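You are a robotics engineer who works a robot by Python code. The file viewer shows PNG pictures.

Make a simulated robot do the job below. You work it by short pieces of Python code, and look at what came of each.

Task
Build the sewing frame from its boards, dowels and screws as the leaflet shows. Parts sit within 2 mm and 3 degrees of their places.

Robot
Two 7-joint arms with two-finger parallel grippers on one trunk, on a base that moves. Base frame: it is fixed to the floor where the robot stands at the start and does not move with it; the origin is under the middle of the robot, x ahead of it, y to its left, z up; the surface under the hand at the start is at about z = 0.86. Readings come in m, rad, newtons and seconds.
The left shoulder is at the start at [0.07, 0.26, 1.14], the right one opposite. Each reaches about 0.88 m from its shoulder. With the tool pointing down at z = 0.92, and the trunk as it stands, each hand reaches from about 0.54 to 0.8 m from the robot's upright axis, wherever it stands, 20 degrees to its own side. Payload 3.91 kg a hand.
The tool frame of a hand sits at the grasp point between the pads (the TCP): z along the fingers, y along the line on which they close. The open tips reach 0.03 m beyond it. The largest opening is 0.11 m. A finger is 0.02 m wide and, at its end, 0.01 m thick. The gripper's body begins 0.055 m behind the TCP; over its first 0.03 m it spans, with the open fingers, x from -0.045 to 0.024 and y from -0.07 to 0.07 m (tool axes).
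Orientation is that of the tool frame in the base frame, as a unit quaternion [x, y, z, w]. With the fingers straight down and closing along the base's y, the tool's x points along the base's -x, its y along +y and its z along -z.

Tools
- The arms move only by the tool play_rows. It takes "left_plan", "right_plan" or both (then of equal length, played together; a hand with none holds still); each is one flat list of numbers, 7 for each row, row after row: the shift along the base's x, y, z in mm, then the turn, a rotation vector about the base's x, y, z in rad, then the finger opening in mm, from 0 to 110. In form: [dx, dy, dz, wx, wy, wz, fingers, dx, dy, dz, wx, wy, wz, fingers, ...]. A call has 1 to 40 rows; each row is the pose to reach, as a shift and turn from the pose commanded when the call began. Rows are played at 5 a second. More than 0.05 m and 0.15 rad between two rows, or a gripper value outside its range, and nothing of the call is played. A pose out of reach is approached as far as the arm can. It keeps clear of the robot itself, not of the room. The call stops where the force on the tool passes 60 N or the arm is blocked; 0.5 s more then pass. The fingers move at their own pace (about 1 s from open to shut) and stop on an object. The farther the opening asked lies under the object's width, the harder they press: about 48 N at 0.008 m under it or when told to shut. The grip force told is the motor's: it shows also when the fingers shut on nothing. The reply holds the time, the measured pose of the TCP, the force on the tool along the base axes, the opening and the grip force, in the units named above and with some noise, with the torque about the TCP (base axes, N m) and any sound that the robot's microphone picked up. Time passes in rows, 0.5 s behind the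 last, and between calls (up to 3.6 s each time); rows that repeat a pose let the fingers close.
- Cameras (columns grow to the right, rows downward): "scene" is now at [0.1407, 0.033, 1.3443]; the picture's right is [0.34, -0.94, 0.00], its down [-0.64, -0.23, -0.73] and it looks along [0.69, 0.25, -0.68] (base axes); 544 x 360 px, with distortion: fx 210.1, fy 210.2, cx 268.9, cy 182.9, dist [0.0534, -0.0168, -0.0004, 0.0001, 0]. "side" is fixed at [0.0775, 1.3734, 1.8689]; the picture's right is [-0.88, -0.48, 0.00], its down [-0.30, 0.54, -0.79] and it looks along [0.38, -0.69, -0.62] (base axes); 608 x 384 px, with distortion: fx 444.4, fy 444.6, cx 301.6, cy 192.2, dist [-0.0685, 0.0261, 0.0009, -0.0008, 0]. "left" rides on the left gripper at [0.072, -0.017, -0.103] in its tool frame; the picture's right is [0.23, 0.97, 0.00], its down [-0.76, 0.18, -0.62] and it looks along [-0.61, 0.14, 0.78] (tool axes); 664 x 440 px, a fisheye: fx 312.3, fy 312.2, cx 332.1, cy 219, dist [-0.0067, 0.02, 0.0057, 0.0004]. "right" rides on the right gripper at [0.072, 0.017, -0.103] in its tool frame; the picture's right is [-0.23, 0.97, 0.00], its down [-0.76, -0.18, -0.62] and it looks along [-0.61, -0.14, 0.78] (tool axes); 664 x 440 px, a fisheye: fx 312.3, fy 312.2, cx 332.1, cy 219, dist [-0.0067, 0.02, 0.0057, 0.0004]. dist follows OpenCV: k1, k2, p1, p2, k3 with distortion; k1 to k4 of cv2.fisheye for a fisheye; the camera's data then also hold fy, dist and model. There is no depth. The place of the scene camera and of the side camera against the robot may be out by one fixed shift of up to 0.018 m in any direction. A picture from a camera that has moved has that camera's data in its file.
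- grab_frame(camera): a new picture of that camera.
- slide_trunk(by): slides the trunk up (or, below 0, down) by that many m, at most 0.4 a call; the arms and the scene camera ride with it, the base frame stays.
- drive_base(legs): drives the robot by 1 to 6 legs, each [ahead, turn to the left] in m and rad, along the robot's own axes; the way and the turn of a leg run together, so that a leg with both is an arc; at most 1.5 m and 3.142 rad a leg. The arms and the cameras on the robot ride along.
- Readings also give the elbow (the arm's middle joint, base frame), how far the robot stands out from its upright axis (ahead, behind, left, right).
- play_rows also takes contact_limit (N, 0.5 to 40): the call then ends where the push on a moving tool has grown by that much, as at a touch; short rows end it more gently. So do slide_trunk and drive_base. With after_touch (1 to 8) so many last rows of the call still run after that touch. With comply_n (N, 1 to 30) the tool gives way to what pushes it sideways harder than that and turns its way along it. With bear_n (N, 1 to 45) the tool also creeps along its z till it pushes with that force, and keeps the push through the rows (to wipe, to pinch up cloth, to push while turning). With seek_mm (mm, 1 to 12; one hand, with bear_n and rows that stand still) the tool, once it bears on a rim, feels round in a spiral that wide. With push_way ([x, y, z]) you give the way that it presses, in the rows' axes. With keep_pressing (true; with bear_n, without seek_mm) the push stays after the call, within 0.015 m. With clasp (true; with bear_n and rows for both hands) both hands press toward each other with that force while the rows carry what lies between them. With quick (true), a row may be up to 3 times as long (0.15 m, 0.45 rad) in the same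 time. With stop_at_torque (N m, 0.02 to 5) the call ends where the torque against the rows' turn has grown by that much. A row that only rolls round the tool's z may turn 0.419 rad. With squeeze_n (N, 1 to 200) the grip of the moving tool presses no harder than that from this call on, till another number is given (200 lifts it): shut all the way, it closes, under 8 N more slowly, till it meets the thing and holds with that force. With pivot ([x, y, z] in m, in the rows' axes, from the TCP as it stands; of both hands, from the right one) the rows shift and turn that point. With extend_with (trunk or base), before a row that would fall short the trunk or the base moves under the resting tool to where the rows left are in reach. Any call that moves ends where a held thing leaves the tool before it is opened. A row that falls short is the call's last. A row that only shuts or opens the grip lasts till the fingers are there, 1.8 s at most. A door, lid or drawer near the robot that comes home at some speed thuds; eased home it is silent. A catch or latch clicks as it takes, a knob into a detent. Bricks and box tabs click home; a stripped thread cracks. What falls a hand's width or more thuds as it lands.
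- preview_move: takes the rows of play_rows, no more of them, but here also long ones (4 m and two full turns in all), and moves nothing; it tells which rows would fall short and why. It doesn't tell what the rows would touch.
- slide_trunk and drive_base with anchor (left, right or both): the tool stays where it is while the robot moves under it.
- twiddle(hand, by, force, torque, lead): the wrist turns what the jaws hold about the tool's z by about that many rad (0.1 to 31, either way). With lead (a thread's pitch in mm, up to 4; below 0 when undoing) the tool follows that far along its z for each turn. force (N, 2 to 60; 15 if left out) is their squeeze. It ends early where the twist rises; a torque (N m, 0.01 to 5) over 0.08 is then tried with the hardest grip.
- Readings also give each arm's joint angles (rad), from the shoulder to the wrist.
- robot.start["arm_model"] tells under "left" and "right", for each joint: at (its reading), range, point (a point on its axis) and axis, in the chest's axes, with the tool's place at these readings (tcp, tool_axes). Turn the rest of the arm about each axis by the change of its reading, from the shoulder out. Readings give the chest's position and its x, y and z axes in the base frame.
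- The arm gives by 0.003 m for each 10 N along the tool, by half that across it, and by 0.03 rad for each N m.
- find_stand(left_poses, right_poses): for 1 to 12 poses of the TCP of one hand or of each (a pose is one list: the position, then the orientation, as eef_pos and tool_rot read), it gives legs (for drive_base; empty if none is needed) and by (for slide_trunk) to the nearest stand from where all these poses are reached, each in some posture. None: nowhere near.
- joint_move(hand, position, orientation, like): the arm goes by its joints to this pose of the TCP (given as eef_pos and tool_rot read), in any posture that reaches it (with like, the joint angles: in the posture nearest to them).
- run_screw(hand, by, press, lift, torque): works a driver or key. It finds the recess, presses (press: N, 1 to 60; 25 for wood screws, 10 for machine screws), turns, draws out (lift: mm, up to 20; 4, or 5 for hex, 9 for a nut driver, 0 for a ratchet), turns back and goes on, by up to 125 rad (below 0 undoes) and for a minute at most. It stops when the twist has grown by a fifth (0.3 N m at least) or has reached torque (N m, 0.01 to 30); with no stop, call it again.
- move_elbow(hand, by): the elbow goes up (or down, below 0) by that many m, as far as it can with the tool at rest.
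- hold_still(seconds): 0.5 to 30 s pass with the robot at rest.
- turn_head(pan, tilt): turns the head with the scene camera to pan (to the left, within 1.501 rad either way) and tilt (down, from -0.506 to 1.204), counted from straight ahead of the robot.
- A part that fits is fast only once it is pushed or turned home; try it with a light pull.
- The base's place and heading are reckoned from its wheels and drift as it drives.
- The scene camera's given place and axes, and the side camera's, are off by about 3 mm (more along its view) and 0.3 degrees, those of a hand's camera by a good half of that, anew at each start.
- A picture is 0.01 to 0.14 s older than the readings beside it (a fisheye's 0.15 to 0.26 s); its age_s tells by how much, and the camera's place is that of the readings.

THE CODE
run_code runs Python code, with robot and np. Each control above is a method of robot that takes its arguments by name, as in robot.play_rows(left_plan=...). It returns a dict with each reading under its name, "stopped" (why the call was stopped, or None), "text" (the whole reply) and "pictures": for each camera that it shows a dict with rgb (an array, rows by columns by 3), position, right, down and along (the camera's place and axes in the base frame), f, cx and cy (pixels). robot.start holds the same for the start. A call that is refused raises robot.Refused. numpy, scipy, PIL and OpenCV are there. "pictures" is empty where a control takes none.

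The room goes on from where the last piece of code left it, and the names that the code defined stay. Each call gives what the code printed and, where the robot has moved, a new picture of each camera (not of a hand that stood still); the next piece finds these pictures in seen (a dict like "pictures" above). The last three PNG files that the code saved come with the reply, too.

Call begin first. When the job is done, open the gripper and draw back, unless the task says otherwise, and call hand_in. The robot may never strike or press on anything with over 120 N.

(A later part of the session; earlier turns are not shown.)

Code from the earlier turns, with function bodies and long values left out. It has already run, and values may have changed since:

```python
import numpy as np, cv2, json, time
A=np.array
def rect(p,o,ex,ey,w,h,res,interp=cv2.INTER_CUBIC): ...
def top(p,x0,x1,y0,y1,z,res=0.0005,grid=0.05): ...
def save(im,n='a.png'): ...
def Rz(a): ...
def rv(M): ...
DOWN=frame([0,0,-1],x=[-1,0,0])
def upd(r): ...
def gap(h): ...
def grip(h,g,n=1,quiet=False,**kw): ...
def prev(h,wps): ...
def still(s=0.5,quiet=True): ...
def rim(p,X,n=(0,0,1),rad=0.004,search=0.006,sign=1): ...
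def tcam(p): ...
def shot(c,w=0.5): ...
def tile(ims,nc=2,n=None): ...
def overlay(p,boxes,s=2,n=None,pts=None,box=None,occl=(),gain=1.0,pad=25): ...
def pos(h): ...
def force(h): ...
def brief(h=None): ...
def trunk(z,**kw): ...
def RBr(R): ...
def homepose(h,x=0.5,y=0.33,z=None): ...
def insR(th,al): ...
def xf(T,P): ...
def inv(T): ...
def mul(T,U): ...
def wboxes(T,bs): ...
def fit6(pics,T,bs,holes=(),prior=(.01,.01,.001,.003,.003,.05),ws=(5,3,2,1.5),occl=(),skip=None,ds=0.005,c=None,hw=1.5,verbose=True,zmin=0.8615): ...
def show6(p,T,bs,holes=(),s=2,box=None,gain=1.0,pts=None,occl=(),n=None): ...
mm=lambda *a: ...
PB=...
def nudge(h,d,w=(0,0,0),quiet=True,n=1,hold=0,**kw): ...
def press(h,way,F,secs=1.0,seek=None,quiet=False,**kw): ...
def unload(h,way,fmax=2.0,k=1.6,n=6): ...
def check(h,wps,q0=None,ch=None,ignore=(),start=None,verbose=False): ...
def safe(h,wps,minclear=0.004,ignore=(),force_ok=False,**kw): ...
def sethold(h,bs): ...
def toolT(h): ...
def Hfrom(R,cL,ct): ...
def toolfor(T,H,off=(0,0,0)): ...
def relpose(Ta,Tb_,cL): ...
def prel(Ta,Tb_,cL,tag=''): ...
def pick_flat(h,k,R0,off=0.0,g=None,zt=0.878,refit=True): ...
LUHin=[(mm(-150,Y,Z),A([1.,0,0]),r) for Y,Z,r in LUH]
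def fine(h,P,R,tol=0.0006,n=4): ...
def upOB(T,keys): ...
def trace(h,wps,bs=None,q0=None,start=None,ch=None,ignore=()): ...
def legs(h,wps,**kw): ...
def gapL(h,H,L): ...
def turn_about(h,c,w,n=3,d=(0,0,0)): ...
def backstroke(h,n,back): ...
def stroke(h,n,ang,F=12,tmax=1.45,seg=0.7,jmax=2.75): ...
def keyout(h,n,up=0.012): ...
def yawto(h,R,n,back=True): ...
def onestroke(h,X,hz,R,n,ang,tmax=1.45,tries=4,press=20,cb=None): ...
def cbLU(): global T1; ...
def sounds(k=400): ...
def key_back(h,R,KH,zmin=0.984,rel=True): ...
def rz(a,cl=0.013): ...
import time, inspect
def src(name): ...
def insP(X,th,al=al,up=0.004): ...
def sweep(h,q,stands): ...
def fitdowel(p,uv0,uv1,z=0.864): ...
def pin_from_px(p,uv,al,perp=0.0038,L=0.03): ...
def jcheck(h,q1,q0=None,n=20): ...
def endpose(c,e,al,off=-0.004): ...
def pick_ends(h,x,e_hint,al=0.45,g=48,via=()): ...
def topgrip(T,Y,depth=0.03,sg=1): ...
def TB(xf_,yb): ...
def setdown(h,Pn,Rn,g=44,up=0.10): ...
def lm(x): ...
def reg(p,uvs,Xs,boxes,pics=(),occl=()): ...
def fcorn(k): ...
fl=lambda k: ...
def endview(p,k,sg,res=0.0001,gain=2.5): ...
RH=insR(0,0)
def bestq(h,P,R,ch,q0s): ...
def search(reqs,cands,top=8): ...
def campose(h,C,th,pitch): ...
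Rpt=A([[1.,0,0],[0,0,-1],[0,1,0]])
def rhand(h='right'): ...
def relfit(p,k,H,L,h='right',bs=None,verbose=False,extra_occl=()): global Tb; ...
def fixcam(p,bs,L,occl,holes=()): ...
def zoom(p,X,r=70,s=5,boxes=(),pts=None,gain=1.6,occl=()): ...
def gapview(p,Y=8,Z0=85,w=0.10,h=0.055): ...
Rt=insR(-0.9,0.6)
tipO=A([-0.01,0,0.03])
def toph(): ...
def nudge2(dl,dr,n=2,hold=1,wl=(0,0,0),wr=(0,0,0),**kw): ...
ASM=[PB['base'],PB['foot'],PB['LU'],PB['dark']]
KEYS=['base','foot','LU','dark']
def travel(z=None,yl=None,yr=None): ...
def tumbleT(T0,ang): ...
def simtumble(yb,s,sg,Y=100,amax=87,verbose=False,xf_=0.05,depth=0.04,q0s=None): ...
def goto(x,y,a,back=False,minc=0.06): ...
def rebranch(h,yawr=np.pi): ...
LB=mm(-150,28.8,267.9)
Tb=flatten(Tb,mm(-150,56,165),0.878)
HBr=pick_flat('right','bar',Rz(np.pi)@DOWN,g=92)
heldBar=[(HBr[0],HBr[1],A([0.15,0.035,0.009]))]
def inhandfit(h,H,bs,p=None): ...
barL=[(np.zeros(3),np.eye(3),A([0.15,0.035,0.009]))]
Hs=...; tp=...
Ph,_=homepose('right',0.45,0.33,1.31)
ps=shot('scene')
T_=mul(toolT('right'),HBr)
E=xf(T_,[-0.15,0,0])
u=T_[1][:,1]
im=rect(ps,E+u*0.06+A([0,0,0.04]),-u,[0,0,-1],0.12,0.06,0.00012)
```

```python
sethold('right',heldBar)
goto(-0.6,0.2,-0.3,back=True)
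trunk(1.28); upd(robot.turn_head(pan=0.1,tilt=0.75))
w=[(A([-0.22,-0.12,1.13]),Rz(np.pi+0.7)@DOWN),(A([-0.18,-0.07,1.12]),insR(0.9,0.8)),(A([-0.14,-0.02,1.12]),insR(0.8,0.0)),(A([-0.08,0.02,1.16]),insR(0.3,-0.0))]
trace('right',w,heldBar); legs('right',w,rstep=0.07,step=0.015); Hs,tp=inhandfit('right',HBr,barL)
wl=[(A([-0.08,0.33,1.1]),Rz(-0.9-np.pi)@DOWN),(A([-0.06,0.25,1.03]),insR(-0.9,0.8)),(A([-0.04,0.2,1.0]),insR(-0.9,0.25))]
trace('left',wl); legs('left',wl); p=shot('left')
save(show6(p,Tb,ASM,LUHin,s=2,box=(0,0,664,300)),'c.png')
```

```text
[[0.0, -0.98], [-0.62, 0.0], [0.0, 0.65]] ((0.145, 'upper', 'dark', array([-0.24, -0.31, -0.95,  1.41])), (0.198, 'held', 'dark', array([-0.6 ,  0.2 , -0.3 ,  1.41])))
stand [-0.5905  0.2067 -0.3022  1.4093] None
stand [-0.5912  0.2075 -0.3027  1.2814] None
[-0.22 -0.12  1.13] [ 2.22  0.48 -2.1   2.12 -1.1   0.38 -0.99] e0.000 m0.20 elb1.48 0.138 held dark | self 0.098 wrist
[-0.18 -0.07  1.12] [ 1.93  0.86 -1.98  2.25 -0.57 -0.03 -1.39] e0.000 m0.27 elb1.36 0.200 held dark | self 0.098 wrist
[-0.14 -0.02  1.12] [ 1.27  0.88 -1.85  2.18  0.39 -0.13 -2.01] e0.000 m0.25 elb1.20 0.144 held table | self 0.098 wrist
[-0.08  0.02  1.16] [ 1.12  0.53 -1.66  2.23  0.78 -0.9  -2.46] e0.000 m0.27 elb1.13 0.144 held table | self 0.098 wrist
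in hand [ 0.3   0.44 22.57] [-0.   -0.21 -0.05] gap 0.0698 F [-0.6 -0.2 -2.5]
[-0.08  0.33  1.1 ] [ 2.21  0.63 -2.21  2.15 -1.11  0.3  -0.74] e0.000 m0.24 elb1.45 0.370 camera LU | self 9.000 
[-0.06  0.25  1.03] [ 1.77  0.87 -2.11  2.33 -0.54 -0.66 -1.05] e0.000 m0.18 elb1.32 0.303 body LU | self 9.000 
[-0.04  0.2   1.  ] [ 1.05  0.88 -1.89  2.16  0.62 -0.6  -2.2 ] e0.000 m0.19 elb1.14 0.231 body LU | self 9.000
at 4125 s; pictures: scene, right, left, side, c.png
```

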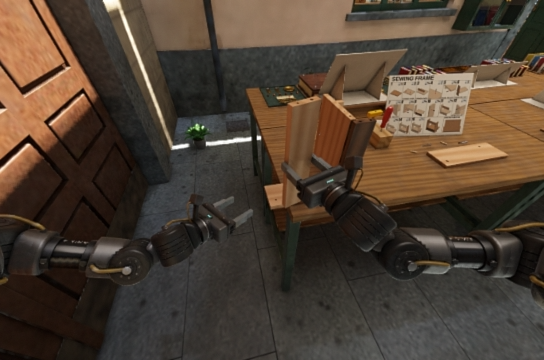

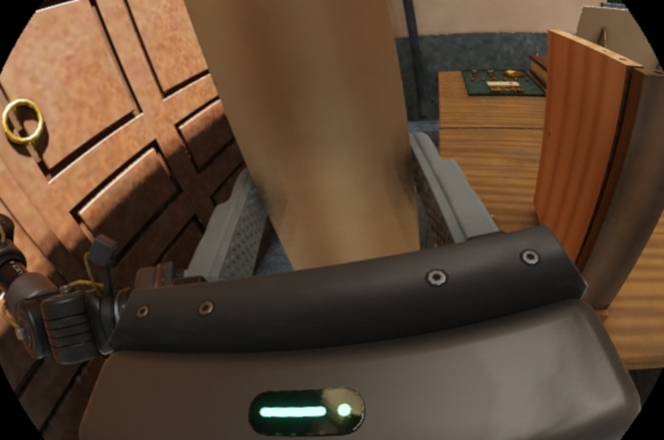

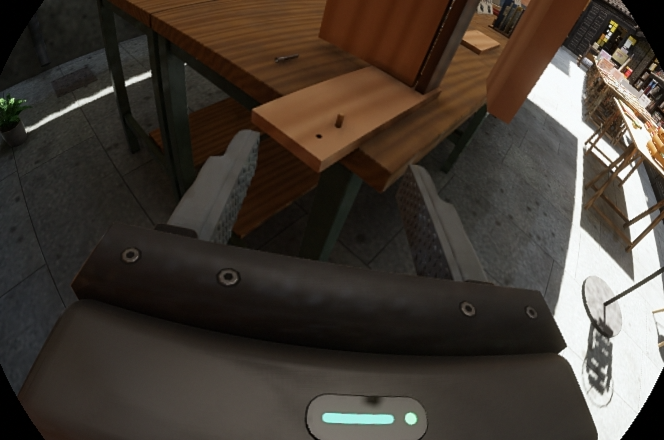

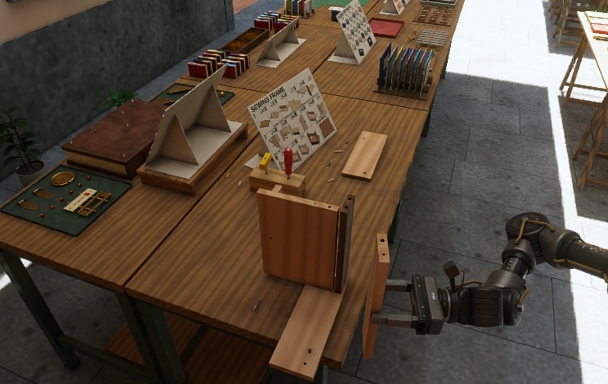

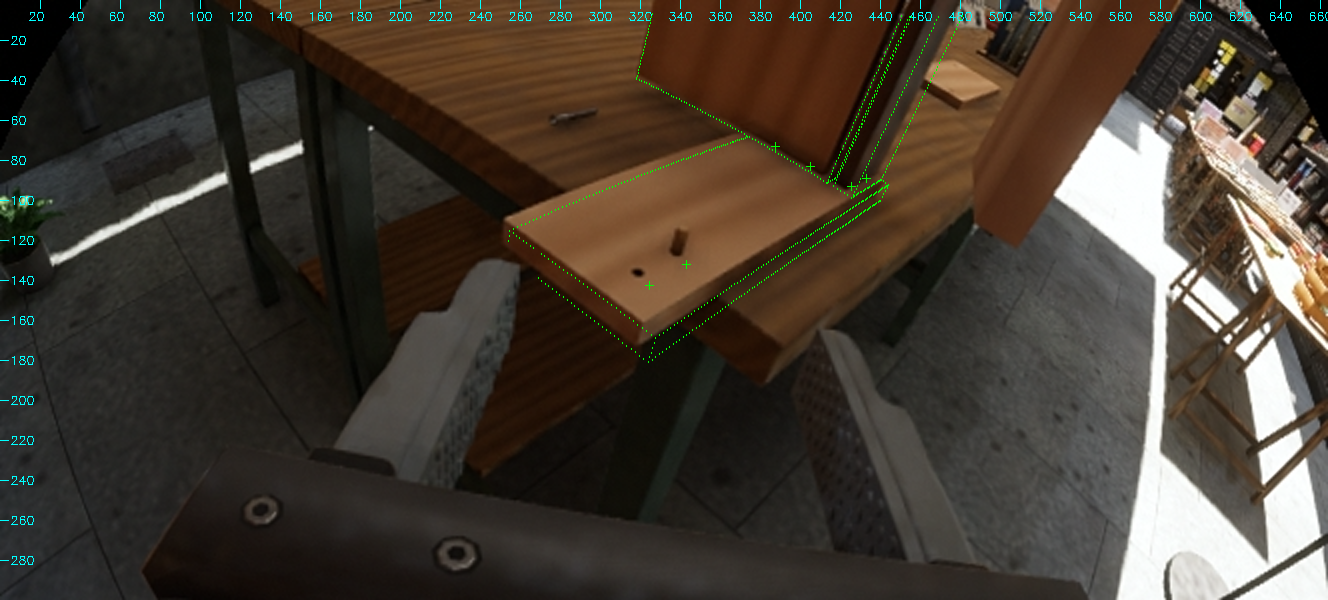

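```python
reg(p,[(318.7,136),(252,108.5),(321,160),(320,37)],[xf(Tb,mm(*L_)) for L_ in [(-150,28.8,301.8),(-150,112,330),(-150,0,330),(-150,242,70)]],wboxes(Tb,ASM)); upOB(Tb,KEYS)
safe('right',[(A([-0.06,0.02,1.24]),insR(0.2,0))],step=0.012,quiet=True)
V=campose('left',[-0.05,0.22,0.96],-1.4,-0.55); print(check('left',[V]),prev('left',[V]))
safe('left',[V],quiet=True); p=shot('left')
T_=mul(toolT('right'),Hs); E=xf(T_,[-0.15,0,0])
im=top(p,E[0]-0.04,E[0]+0.04,E[1]-0.055,E[1]+0.055,E[2],res=0.00012,grid=None); save(np.clip(im*1.8,0,255).astype(np.uint8),'c.png')
```

```text
coarse [ 9.7 -5.7  0. ] -1.68
n [380] med 0.10 in 0.91
[ 0.0006 -0.0007  0.0147]
stand [-0.6035  0.2015 -0.2882  1.2816]
{'clear': 0.07, 'part': 'body', 'what': 'LU', 'err': 0.0, 'elbow': 0.991, 'q': array([ 0.68,  0.31, -1.6 ,  0.99,  1.09,  0.76, -1.77]), 'tight': []} every row is in reach
at 4130 s; pictures: scene, right, left, side, c.png
```

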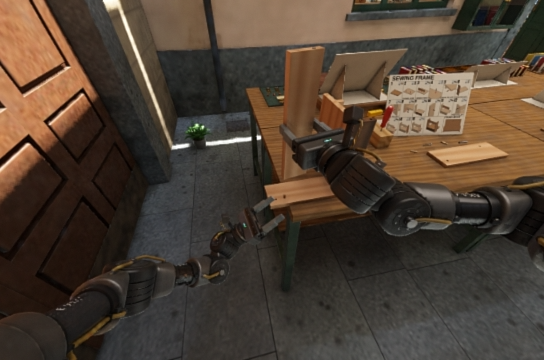

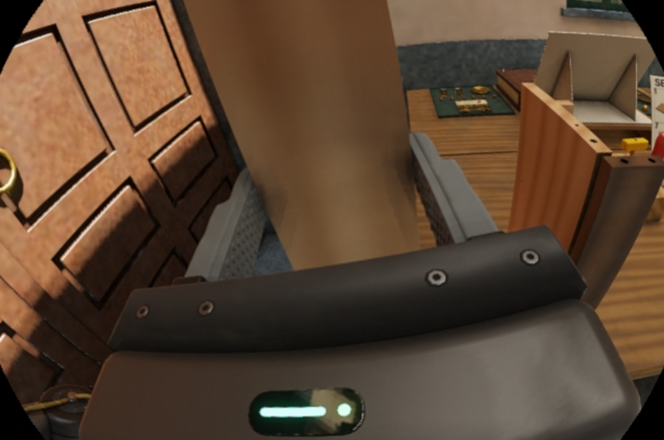

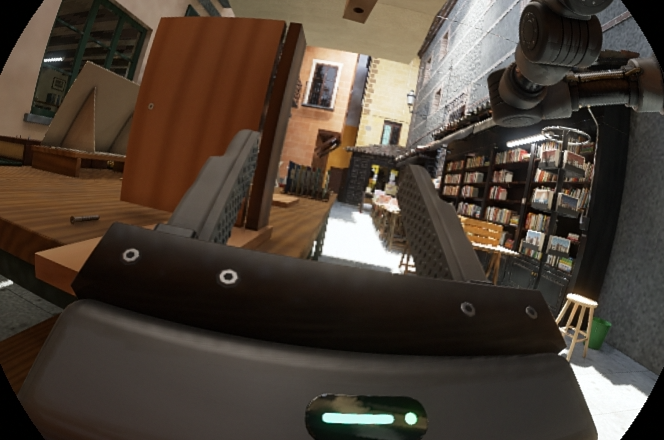

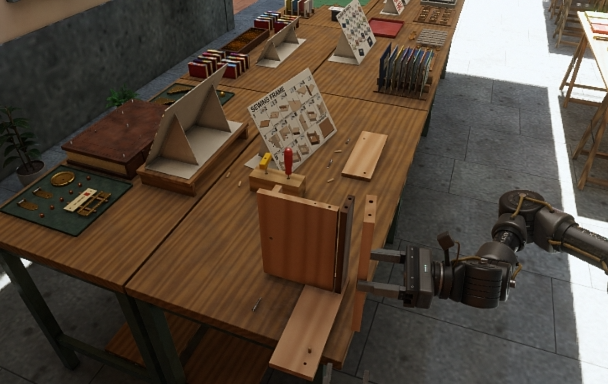

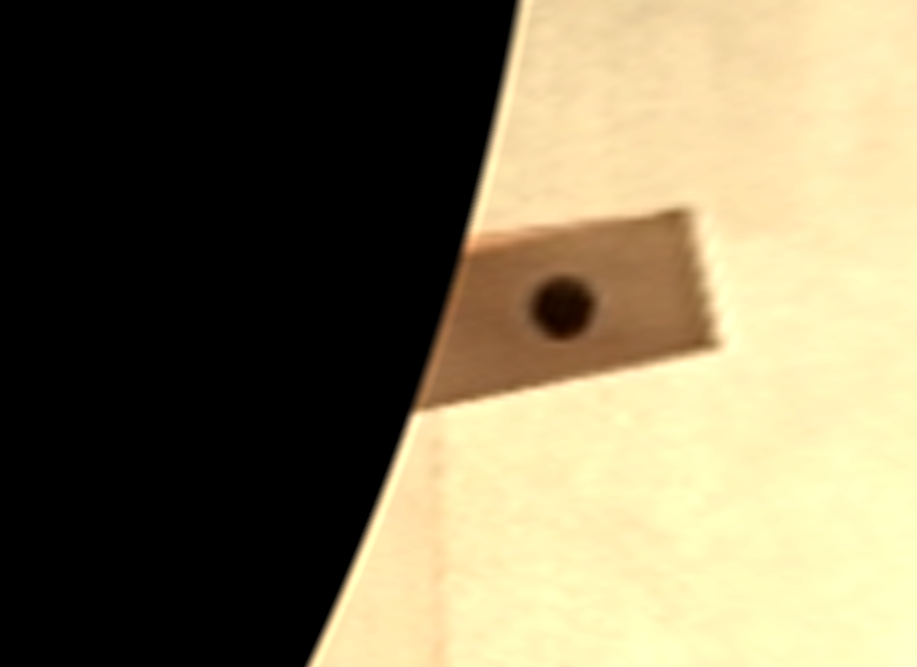

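```python
PB['bar']=(mm(0,28.8,284.9),np.eye(3),mm(150,9,35))
HP=Hfrom(Rpt,mm(0,28.8,284.9),A([0.0003,0.0004,0.0226])); LBp=LB.copy()
VA=campose('left',[0.045,0.27,0.985],-1.45,0.1); VB=campose('left',[-0.125,0.12,0.965],-0.6,0.1)
legs('left',[(A([-0.05,0.2,0.95]),insR(-1.2,0.0)),VA])
Pi,Ri=toolfor(Tb,HP,[0,0,0.027])
legs('right',[(A([-0.02,0.03,1.1]),Ri),(Pi+A([0,0,0.015]),Ri)],step=0.012)
safe('right',[(Pi,Ri)],step=0.004,contact_limit=4,quiet=True); fine('right',Pi,Ri); still(1.0); brief('right')
def twoview(k,H,L,VA,VB,mid,bs=None,first='A'):
    bs=bs or ASM; ps_={}
    for v in (first,'B' if first=='A' else 'A'):
        V=VA if v=='A' else VB
        if np.linalg.norm(pos('left')-V[0])>0.01: legs('left',[mid,V])
        ps_[v]=shot('left')
    Th=mul(toolT('right'),H); oc=rhand()+wboxes(Th,[PB[k]])
    qA=fixcam(ps_['A'],bs,L,oc); qB=fixcam(ps_['B'],bs,L,oc)
    Ta=fit6([qA,qB],Th,[PB[k]],c=xf(Th,L),prior=(.003,.003,.002,.01,.01,.02),occl=rhand()+wboxes(Tb,bs),ws=(5,3,2,1.5),ds=0.003)
    d,w=prel(Tb,Ta,L,k+' vs place'); prel(Th,Ta,L,'vs hand')
    bs_=wboxes(Tb,bs)+wboxes(Ta,[PB[k]])
    save(tile([zoom(q,xf(Ta,L),boxes=bs_,occl=rhand(),r=75,s=5) for q in (qA,qB)],2),'c.png')
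    return Ta,d,w,qA,qB
midV=(A([-0.05,0.15,0.92]),insR(-1.0,0.1))
Ta,d,w_,qA,qB=twoview('bar',HP,LBp,VA,VB,midV)
```

```text
right p [0.0458 0.0299 1.0544] z [ 0.999  0.039 -0.   ] x [0.    0.001 1.   ] gap 0.0697 48.0 F [ 0.2  0.3 -2.5] T [-0.    0.12 -0.01] j [ 1.01  0.22 -1.65  1.54  0.86 -0.78 -2.38]
fit n [214] med 0.09 in 1.00 d [-0.5  0.3 -0. ] [0.06 0.03 0.06]
fit n [279] med 0.10 in 0.99 d [ 0.4  0.7 -0.9] [-0.05  0.1  -0.03]
fit n [74, 58] med 0.10 in 0.94 d [ 0.7 -2.1  1.9] [-0.07 -0.17 -0.03]
bar vs place off [ 0.26 -2.39 28.56] turn deg [-0.23 -0.    0.2 ]
vs hand off [ 0.66 -2.06  1.88] turn deg [-0.07 -0.17 -0.03]
at 4146 s; pictures: scene, right, left, side, c.png
```

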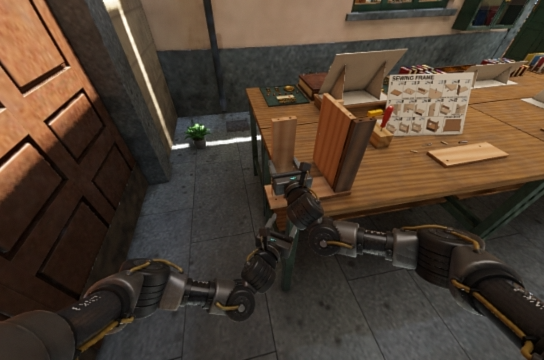

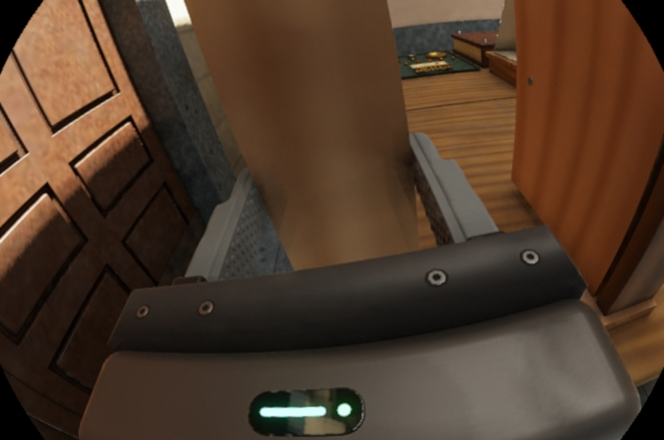

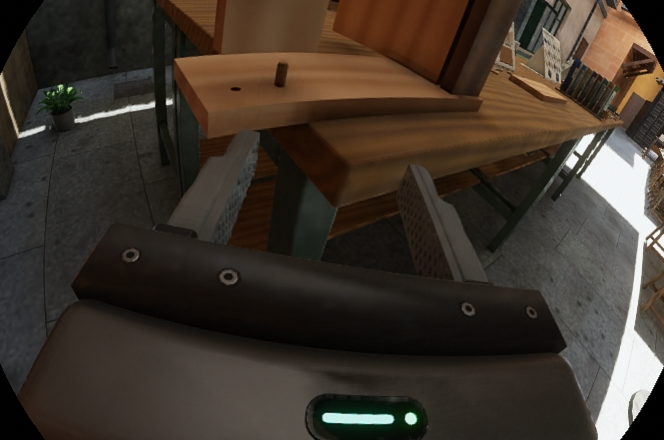

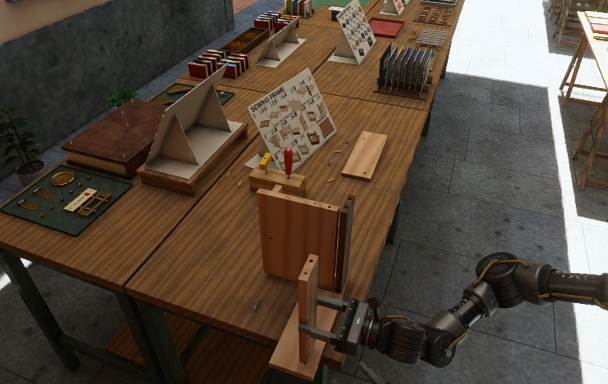

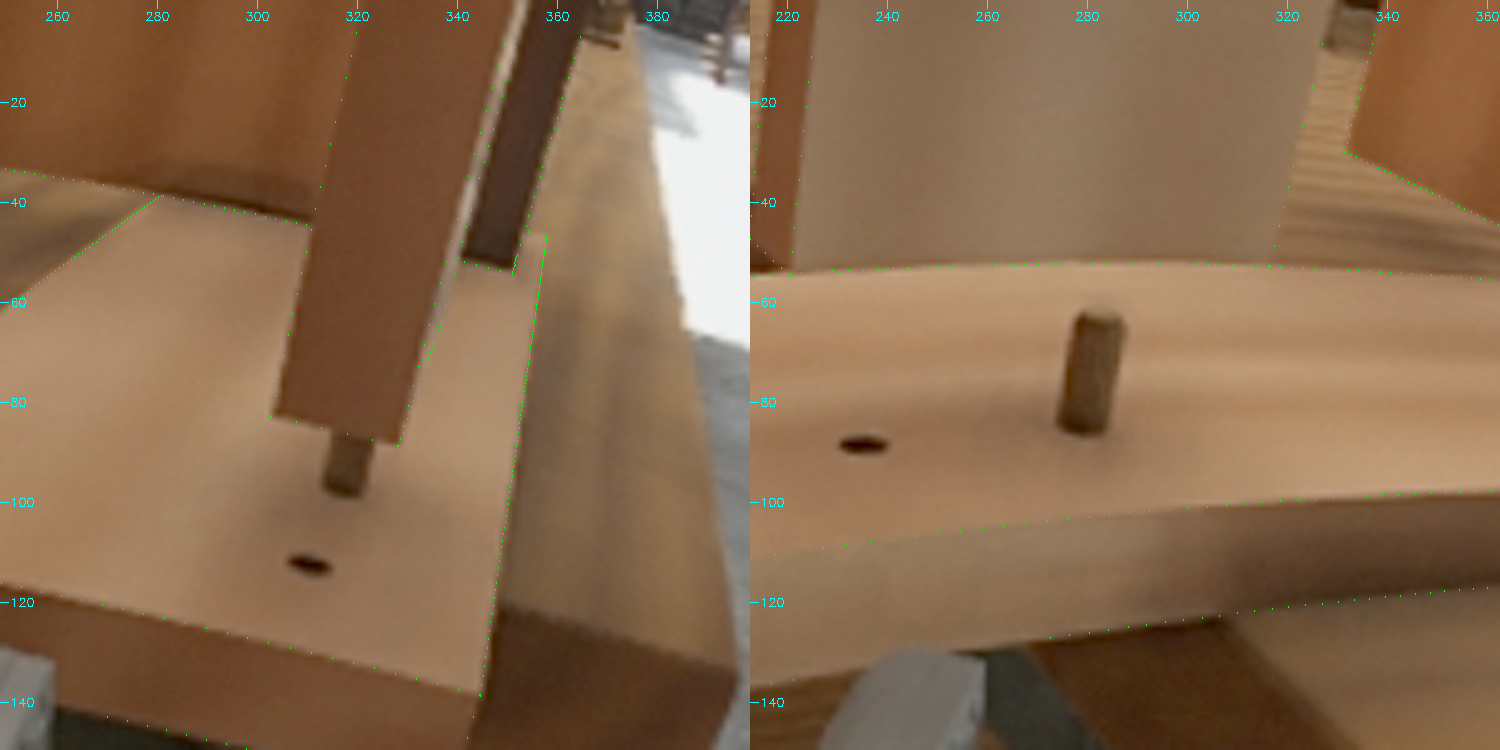

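```python
HP=mul(inv(toolT('right')),Ta)
turn_about('right',xf(Ta,LBp),-w_,n=3,d=[-d[0],-d[1],-0.006]); still(1.0)
p=shot('left'); Ta,d,w_=relfit(p,'bar',HP,LBp)
if abs(d[1])>0.0007: nudge('right',[0,-d[1]*0.8,0],hold=1); p=shot('left'); Ta,d,w_=relfit(p,'bar',HP,LBp)
r=nudge('right',[0,0,-0.011],n=11,contact_limit=4); still(0.5); print(r['stopped'],gapL('right',HP,LBp)); brief('right')
press('right',[0,0,-1],16,secs=2.0); print(gapL('right',HP,LBp))
p=shot('left'); Ta,d,w_=relfit(p,'bar',HP,LBp)
save(zoom(p,xf(Ta,LBp),boxes=wboxes(Tb,ASM)+wboxes(Ta,[PB['bar']]),occl=rhand(),r=80),'c.png')
```

```text
part vs place [-0.05  1.22 23.18] [ 0.14 -0.11 -0.12] | vs hand [-0.6  1.9 -1.1]
  part vs place [-0.93  0.37 23.26] [ 0.14 -0.12 -0.06] | vs hand [-0.7  2.  -1.4]
stopped in row 11 (right hand): the force on the tool changed by as much as was asked; the commanded pose now lies on the row's line, as far along as the tool got [ 0.3 -0.3 15.9]
right p [0.046  0.0315 1.041 ] z [1.    0.029 0.   ] x [-0.    -0.006  1.   ] gap 0.0697 47.6 F [-0.2 -0.1 -1.7] T [-0.02  0.08 -0.01] j [ 0.98  0.2  -1.66  1.5   0.88 -0.75 -2.38]
press moved [-1.4 -2.3 -3.7] F [-1.1  0.2 10.4] T [-0.18  0.06 -0.04] None
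[ 0.2 -2.8 12.5]
  part vs place [-0.5   0.41  9.98] [-0.05 -0.64  0.15] | vs hand [-1.4  3.  -2.2]
at 4156 s; pictures: scene, right, side, c.png
```

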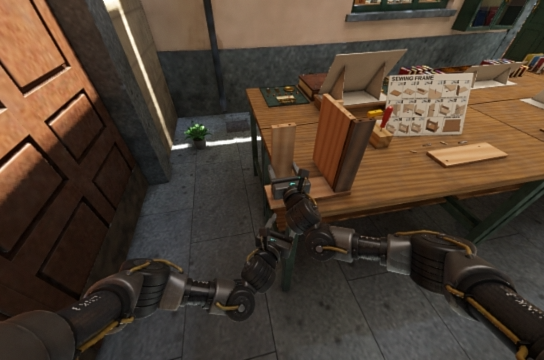

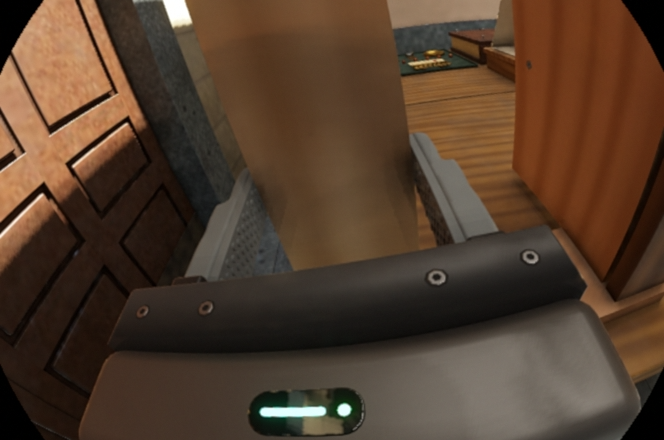

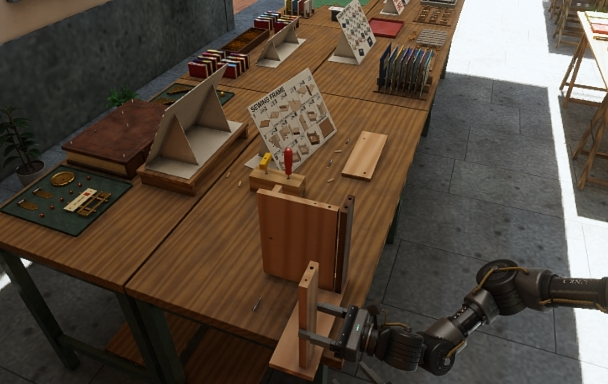

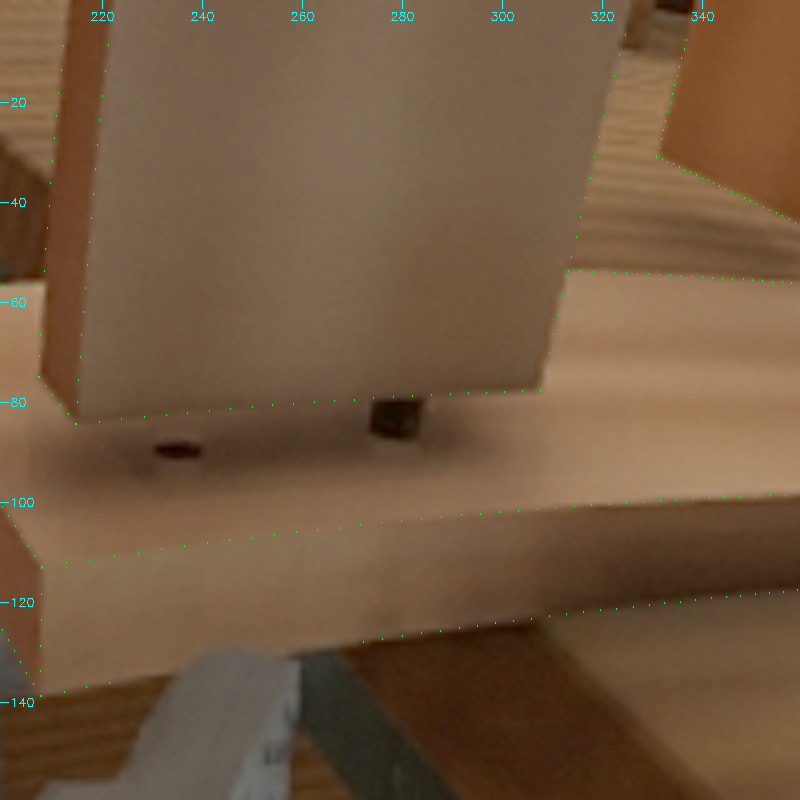

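```python
def relfit2(p,k,L,gap_):
    global Tb
    Th=(Tb[0]+Tb[1][:,0]*gap_,Tb[1]); oc=rhand()
    Tb=fit6([p],Tb,ASM,c=xf(Tb,L),prior=(.003,.003,.001,.004,.004,.02),occl=oc+wboxes(Th,[PB[k]]),ws=(4,2.5,2,1.5),verbose=False)
    Th=(Tb[0]+Tb[1][:,0]*gap_,Tb[1])
    Ta=fit6([p],Th,[PB[k]],c=xf(Th,L),prior=(.0003,.0003,.004,.015,.015,.02),occl=oc+wboxes(Tb,ASM),ws=(6,4,2,1.5),ds=0.003,verbose=False)
    d,w=relpose(Tb,Ta,L); print('  part vs place',np.round(d*1000,2),np.round(np.rad2deg(w),2)); return Ta,d,w
g_=0.010
for F in (27,35,41):
    press('right',[0,0,-1],F,secs=2.2); p=shot('left'); Ta,d,w_=relfit2(p,'bar',LBp,max(0,g_-0.003)); g_=d[2]
    if np.hypot(w_[0],w_[1])>0.006: nudge('right',np.cross(-w_,[0,0,0.15])*A([1,1,0]),n=2)
save(zoom(p,xf(Ta,LBp),boxes=wboxes(Tb,ASM)+wboxes(Ta,[PB['bar']]),occl=rhand(),r=80),'c.png'); still(0.5); brief('right')
```

```text
press moved [ 0.6  0.2 -7. ] F [-0.1  0.1 20.9] T [-0.26 -0.23 -0.08] None
  part vs place [0.02 0.09 5.14] [ 0.01 -0.04 -0.12]
press moved [-2.1  1.  -2.6] F [ 0.8 -0.5 29.5] T [-0.32 -0.46 -0.13] None
  part vs place [0.04 0.08 1.66] [-0.08 -0.04 -0.04]
press moved [ 1.8  0.7 -2.1] F [ 0.6 -0.8 36.5] T [-0.36 -0.66 -0.1 ] None
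  part vs place [0.03 0.08 0.12] [-0.03 -0.08 -0.05]
right p [0.0448 0.031  1.0256] z [0.998 0.023 0.051] x [-0.051 -0.004  0.999] gap 0.0697 47.5 F [ 0.7 -1.  37.9] T [-0.4  -0.7  -0.14] j [ 0.95  0.17 -1.67  1.4   0.93 -0.66 -2.37]
at 4165 s; pictures: scene, right, side, c.png
```

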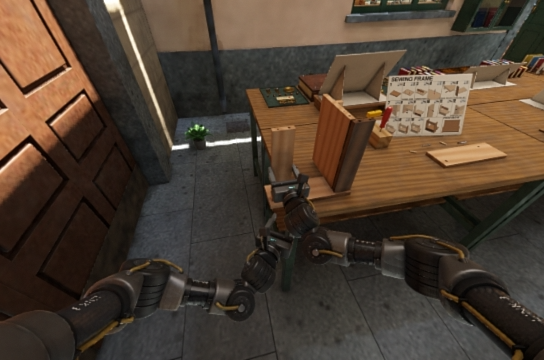

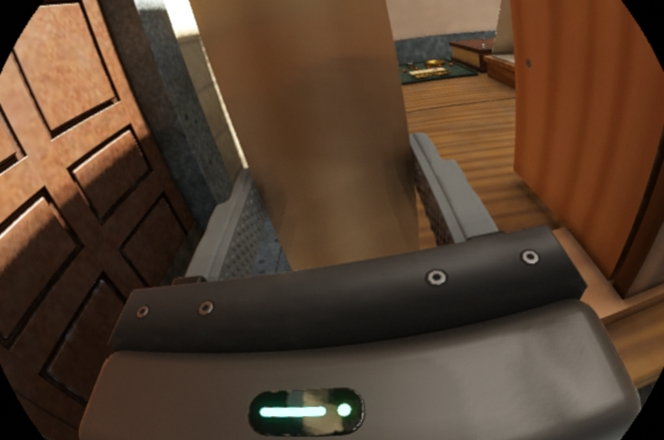

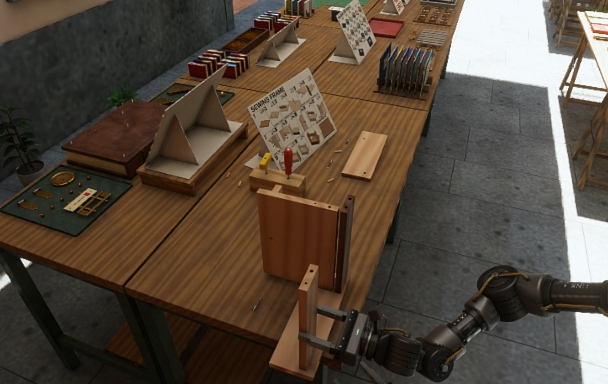

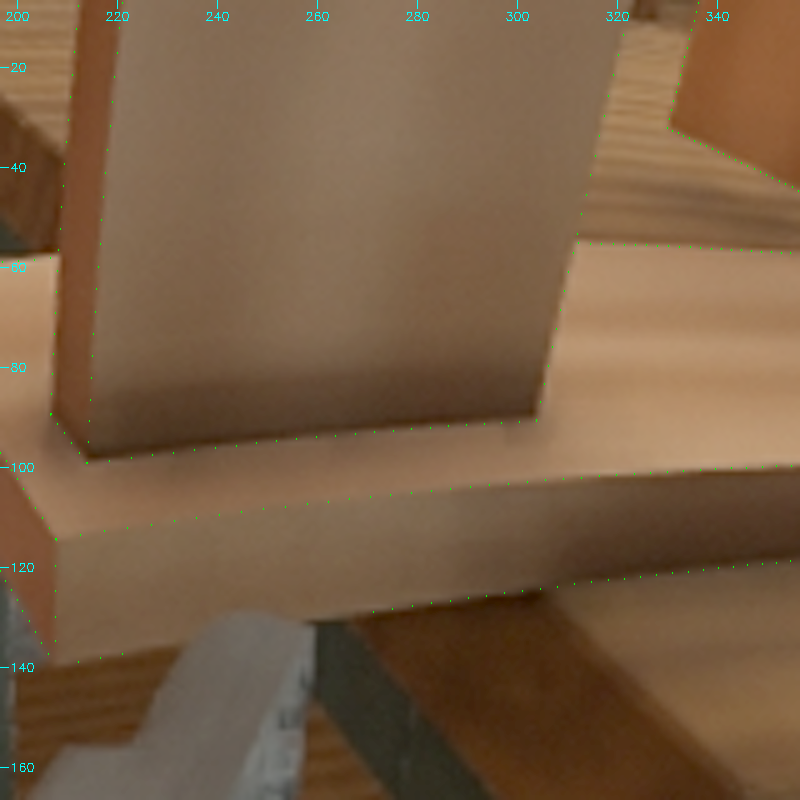

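```python
unload('right',[0,0,-1],fmax=3,k=6); grip('right',95,2,quiet=True); sethold('right',None)
safe('right',[(pos('right')+A([-0.07,-0.0,0.0]),RH),(A([-0.14,-0.08,1.04]),insR(0.5,0))],quiet=True,step=0.015)
p=shot('left'); Ta,d,w_=relfit2(p,'bar',LBp,0.0)
ASM4=list(ASM); ASM=ASM4+[PB['bar']]; KEYS=['base','foot','LU','dark','bar']; upOB(Tb,KEYS)
X0=xf(Tb,mm(150,28.8,277)); Pt=X0-Rt@tipO
w=[(A([-0.08,0.17,0.96]),insR(-0.8,0.2)),(A([-0.06,0.22,1.1]),insR(-0.9,0.4)),(A([-0.02,0.17,1.24]),Rt),(Pt+A([-0.02,0.035,0.03]),Rt)]
trace('left',w); legs('left',w); p=shot('left')
q=fixcam(p,ASM4,mm(150,40,61),wboxes(Tb,[PB['bar']]))
for L_,r_ in zip([mm(150,28.8,267.9),mm(150,28.8,301.8)],(0.004,0.0023)):
    uv,Xr,dia,rms=rim(q,xf(Tb,L_),A([0,0,1.]),rad=r_,search=0.005); print(np.round(xf(inv(Tb),Xr)*1000,1),'dia %.1f rms %.2f'%(dia*1000,rms))
save(overlay(q,wboxes(Tb,ASM),3,box=(180,0,500,240),gain=1.3),'c.png')
```

```text
part vs place [0.04 0.09 0.11] [ 0.03 -0.02 -0.03]
[-0.08  0.17  0.96] [ 0.86  0.7  -1.89  2.08  0.95 -0.63 -2.49] e0.000 m0.35 elb1.00 0.136 body LU | self 9.000 
[-0.06  0.22  1.1 ] [ 1.6   0.98 -2.02  2.37  0.03 -0.77 -1.59] e0.000 m0.14 elb1.10 0.224 body bar | self 9.000 
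[-0.02  0.17  1.24] [ 2.22  0.69 -2.04  2.17 -0.62 -0.34 -0.74] e0.000 m0.15 elb1.31 0.196 body bar | self 9.000 
[0.037 0.073 1.233] [ 2.1   0.43 -2.01  1.81 -0.56 -0.28 -0.79] e0.000 m0.41 elb1.45 0.103 body bar | self 9.000 
fit n [445] med 0.13 in 0.95 d [ 0.1  2.9 -0.2] [-0.25 -0.1   0.09]
[150.   28.9 265.7] dia 7.7 rms 0.09
[150.   28.9 299.9] dia 4.8 rms 0.11
at 4186 s; pictures: scene, right, left, side, c.png
```

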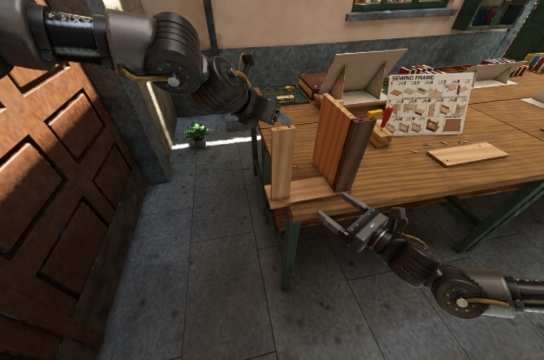

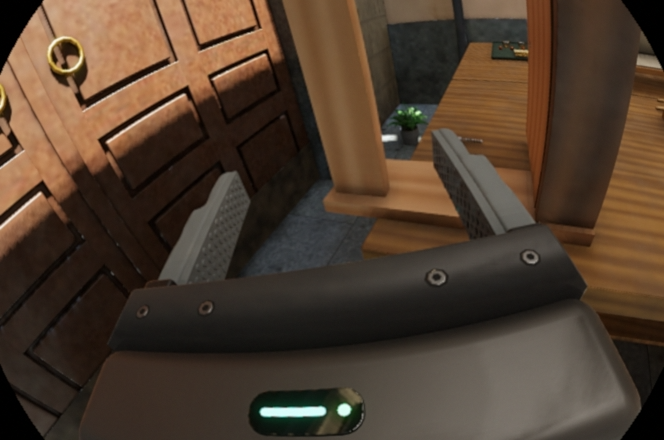

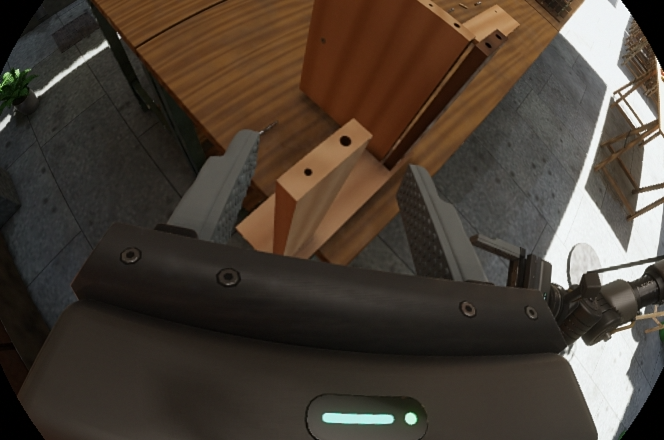

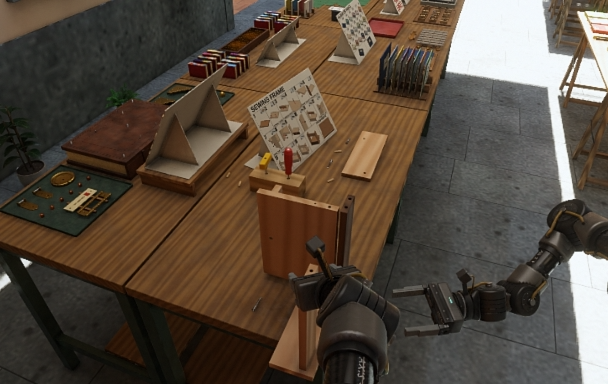

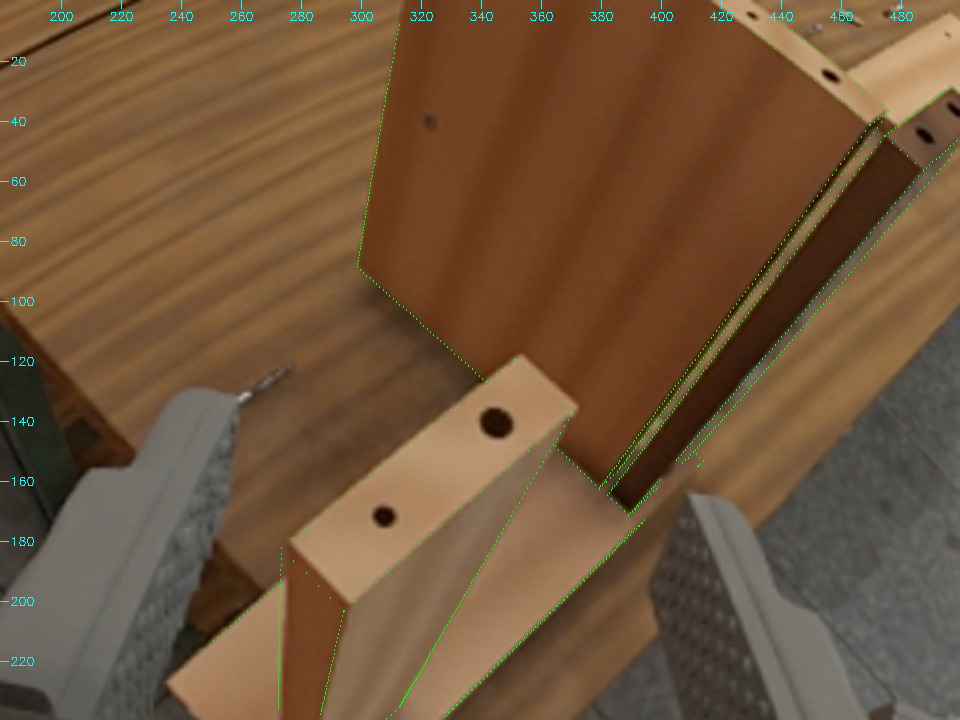

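```python
grip('left',0,1,quiet=True)
X0=xf(Tb,mm(150,28.8,277)); Pt=X0-Rt@tipO
safe('left',[(Pt+A([0,0,0.008]),Rt)],quiet=True,step=0.01); fine('left',Pt+A([0,0,0.008]),Rt,tol=0.001,n=2)
nudge('left',[0,0,-0.014],n=9,contact_limit=3); still(0.5); print('touch',np.round(toph(),1))
press('left',[0,0,-1],30,secs=2); print(np.round(toph(),1))
for i in range(5):
    f=force('left'); 
    if f[2]>44: break
    nudge('left',[f[0]*-0.0004*0+ -toph()[0]*0.0005,-toph()[1]*0.0005,-min(0.002,(46-f[2])/4500)],hold=1); still(0.5); print(np.round(toph(),1),np.round(force('left'),1))
unload('left',[0,0,-1],fmax=2,k=4.5); print('unloaded',np.round(toph(),1)); nudge('left',[0,0,0.015],n=3); grip('left',60,1,quiet=True)
legs('left',[(A([-0.02,0.17,1.24]),Rt),(A([-0.06,0.22,1.1]),insR(-0.9,0.4)),(A([-0.06,0.18,0.96]),insR(-1.0,0.2)),VA]); pA=shot('left')
legs('left',[midV,VB]); pB=shot('left')
oc=wboxes(Tb,[PB['bar']]); qA=fixcam(pA,ASM4,LBp,oc); qB=fixcam(pB,ASM4,LBp,oc)
Ta=fit6([qA,qB],Tb,[PB['bar']],c=xf(Tb,LBp),prior=(.002,.002,.002,.01,.01,.02),occl=wboxes(Tb,ASM4),ws=(4,3,2,1.5),ds=0.003); prel(Tb,Ta,LBp,'bar')
bs_=wboxes(Tb,ASM4)+wboxes(Ta,[PB['bar']])
save(tile([zoom(q,xf(Ta,LBp),boxes=bs_,r=75,s=5) for q in (qA,qB)],2),'c.png')
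```

```text
touch [-0.2 -1.1 -0.1]
press moved [-2.6  1.2 -1.6] F [ 0.3  0.2 23.4] T [-0.43 -0.41  0.03] None
[-2.1 -0.6 -0.9]
[-1.6 -0.8 -0.9] [-0.6  0.7 31.9]
[-1.4 -0.6 -0.9] [-0.8  0.3 34.6]
[-1.5 -1.3 -0.8] [-0.6 -0.2 37.6]
[-1.2 -1.1 -0.9] [-1.1 -0.8 40.1]
[-1.  -1.  -0.9] [-0.7 -0.8 41.7]
unloaded [ 0.8  1.9 -0.1]
fit n [231] med 0.10 in 0.99 d [-1.6  0.9 -0.6] [ 0.12 -0.    0.05]
fit n [272] med 0.10 in 0.99 d [ 0.2  0.5 -0.8] [ 0.02 -0.01 -0.  ]
fit n [108, 81] med 0.11 in 0.93 d [0.2 0.1 0. ] [ 0.04 -0.09 -0.03]
bar off [0.2  0.08 0.01] turn deg [ 0.04 -0.09 -0.03]
at 4219 s; pictures: scene, right, left, side, c.png
```

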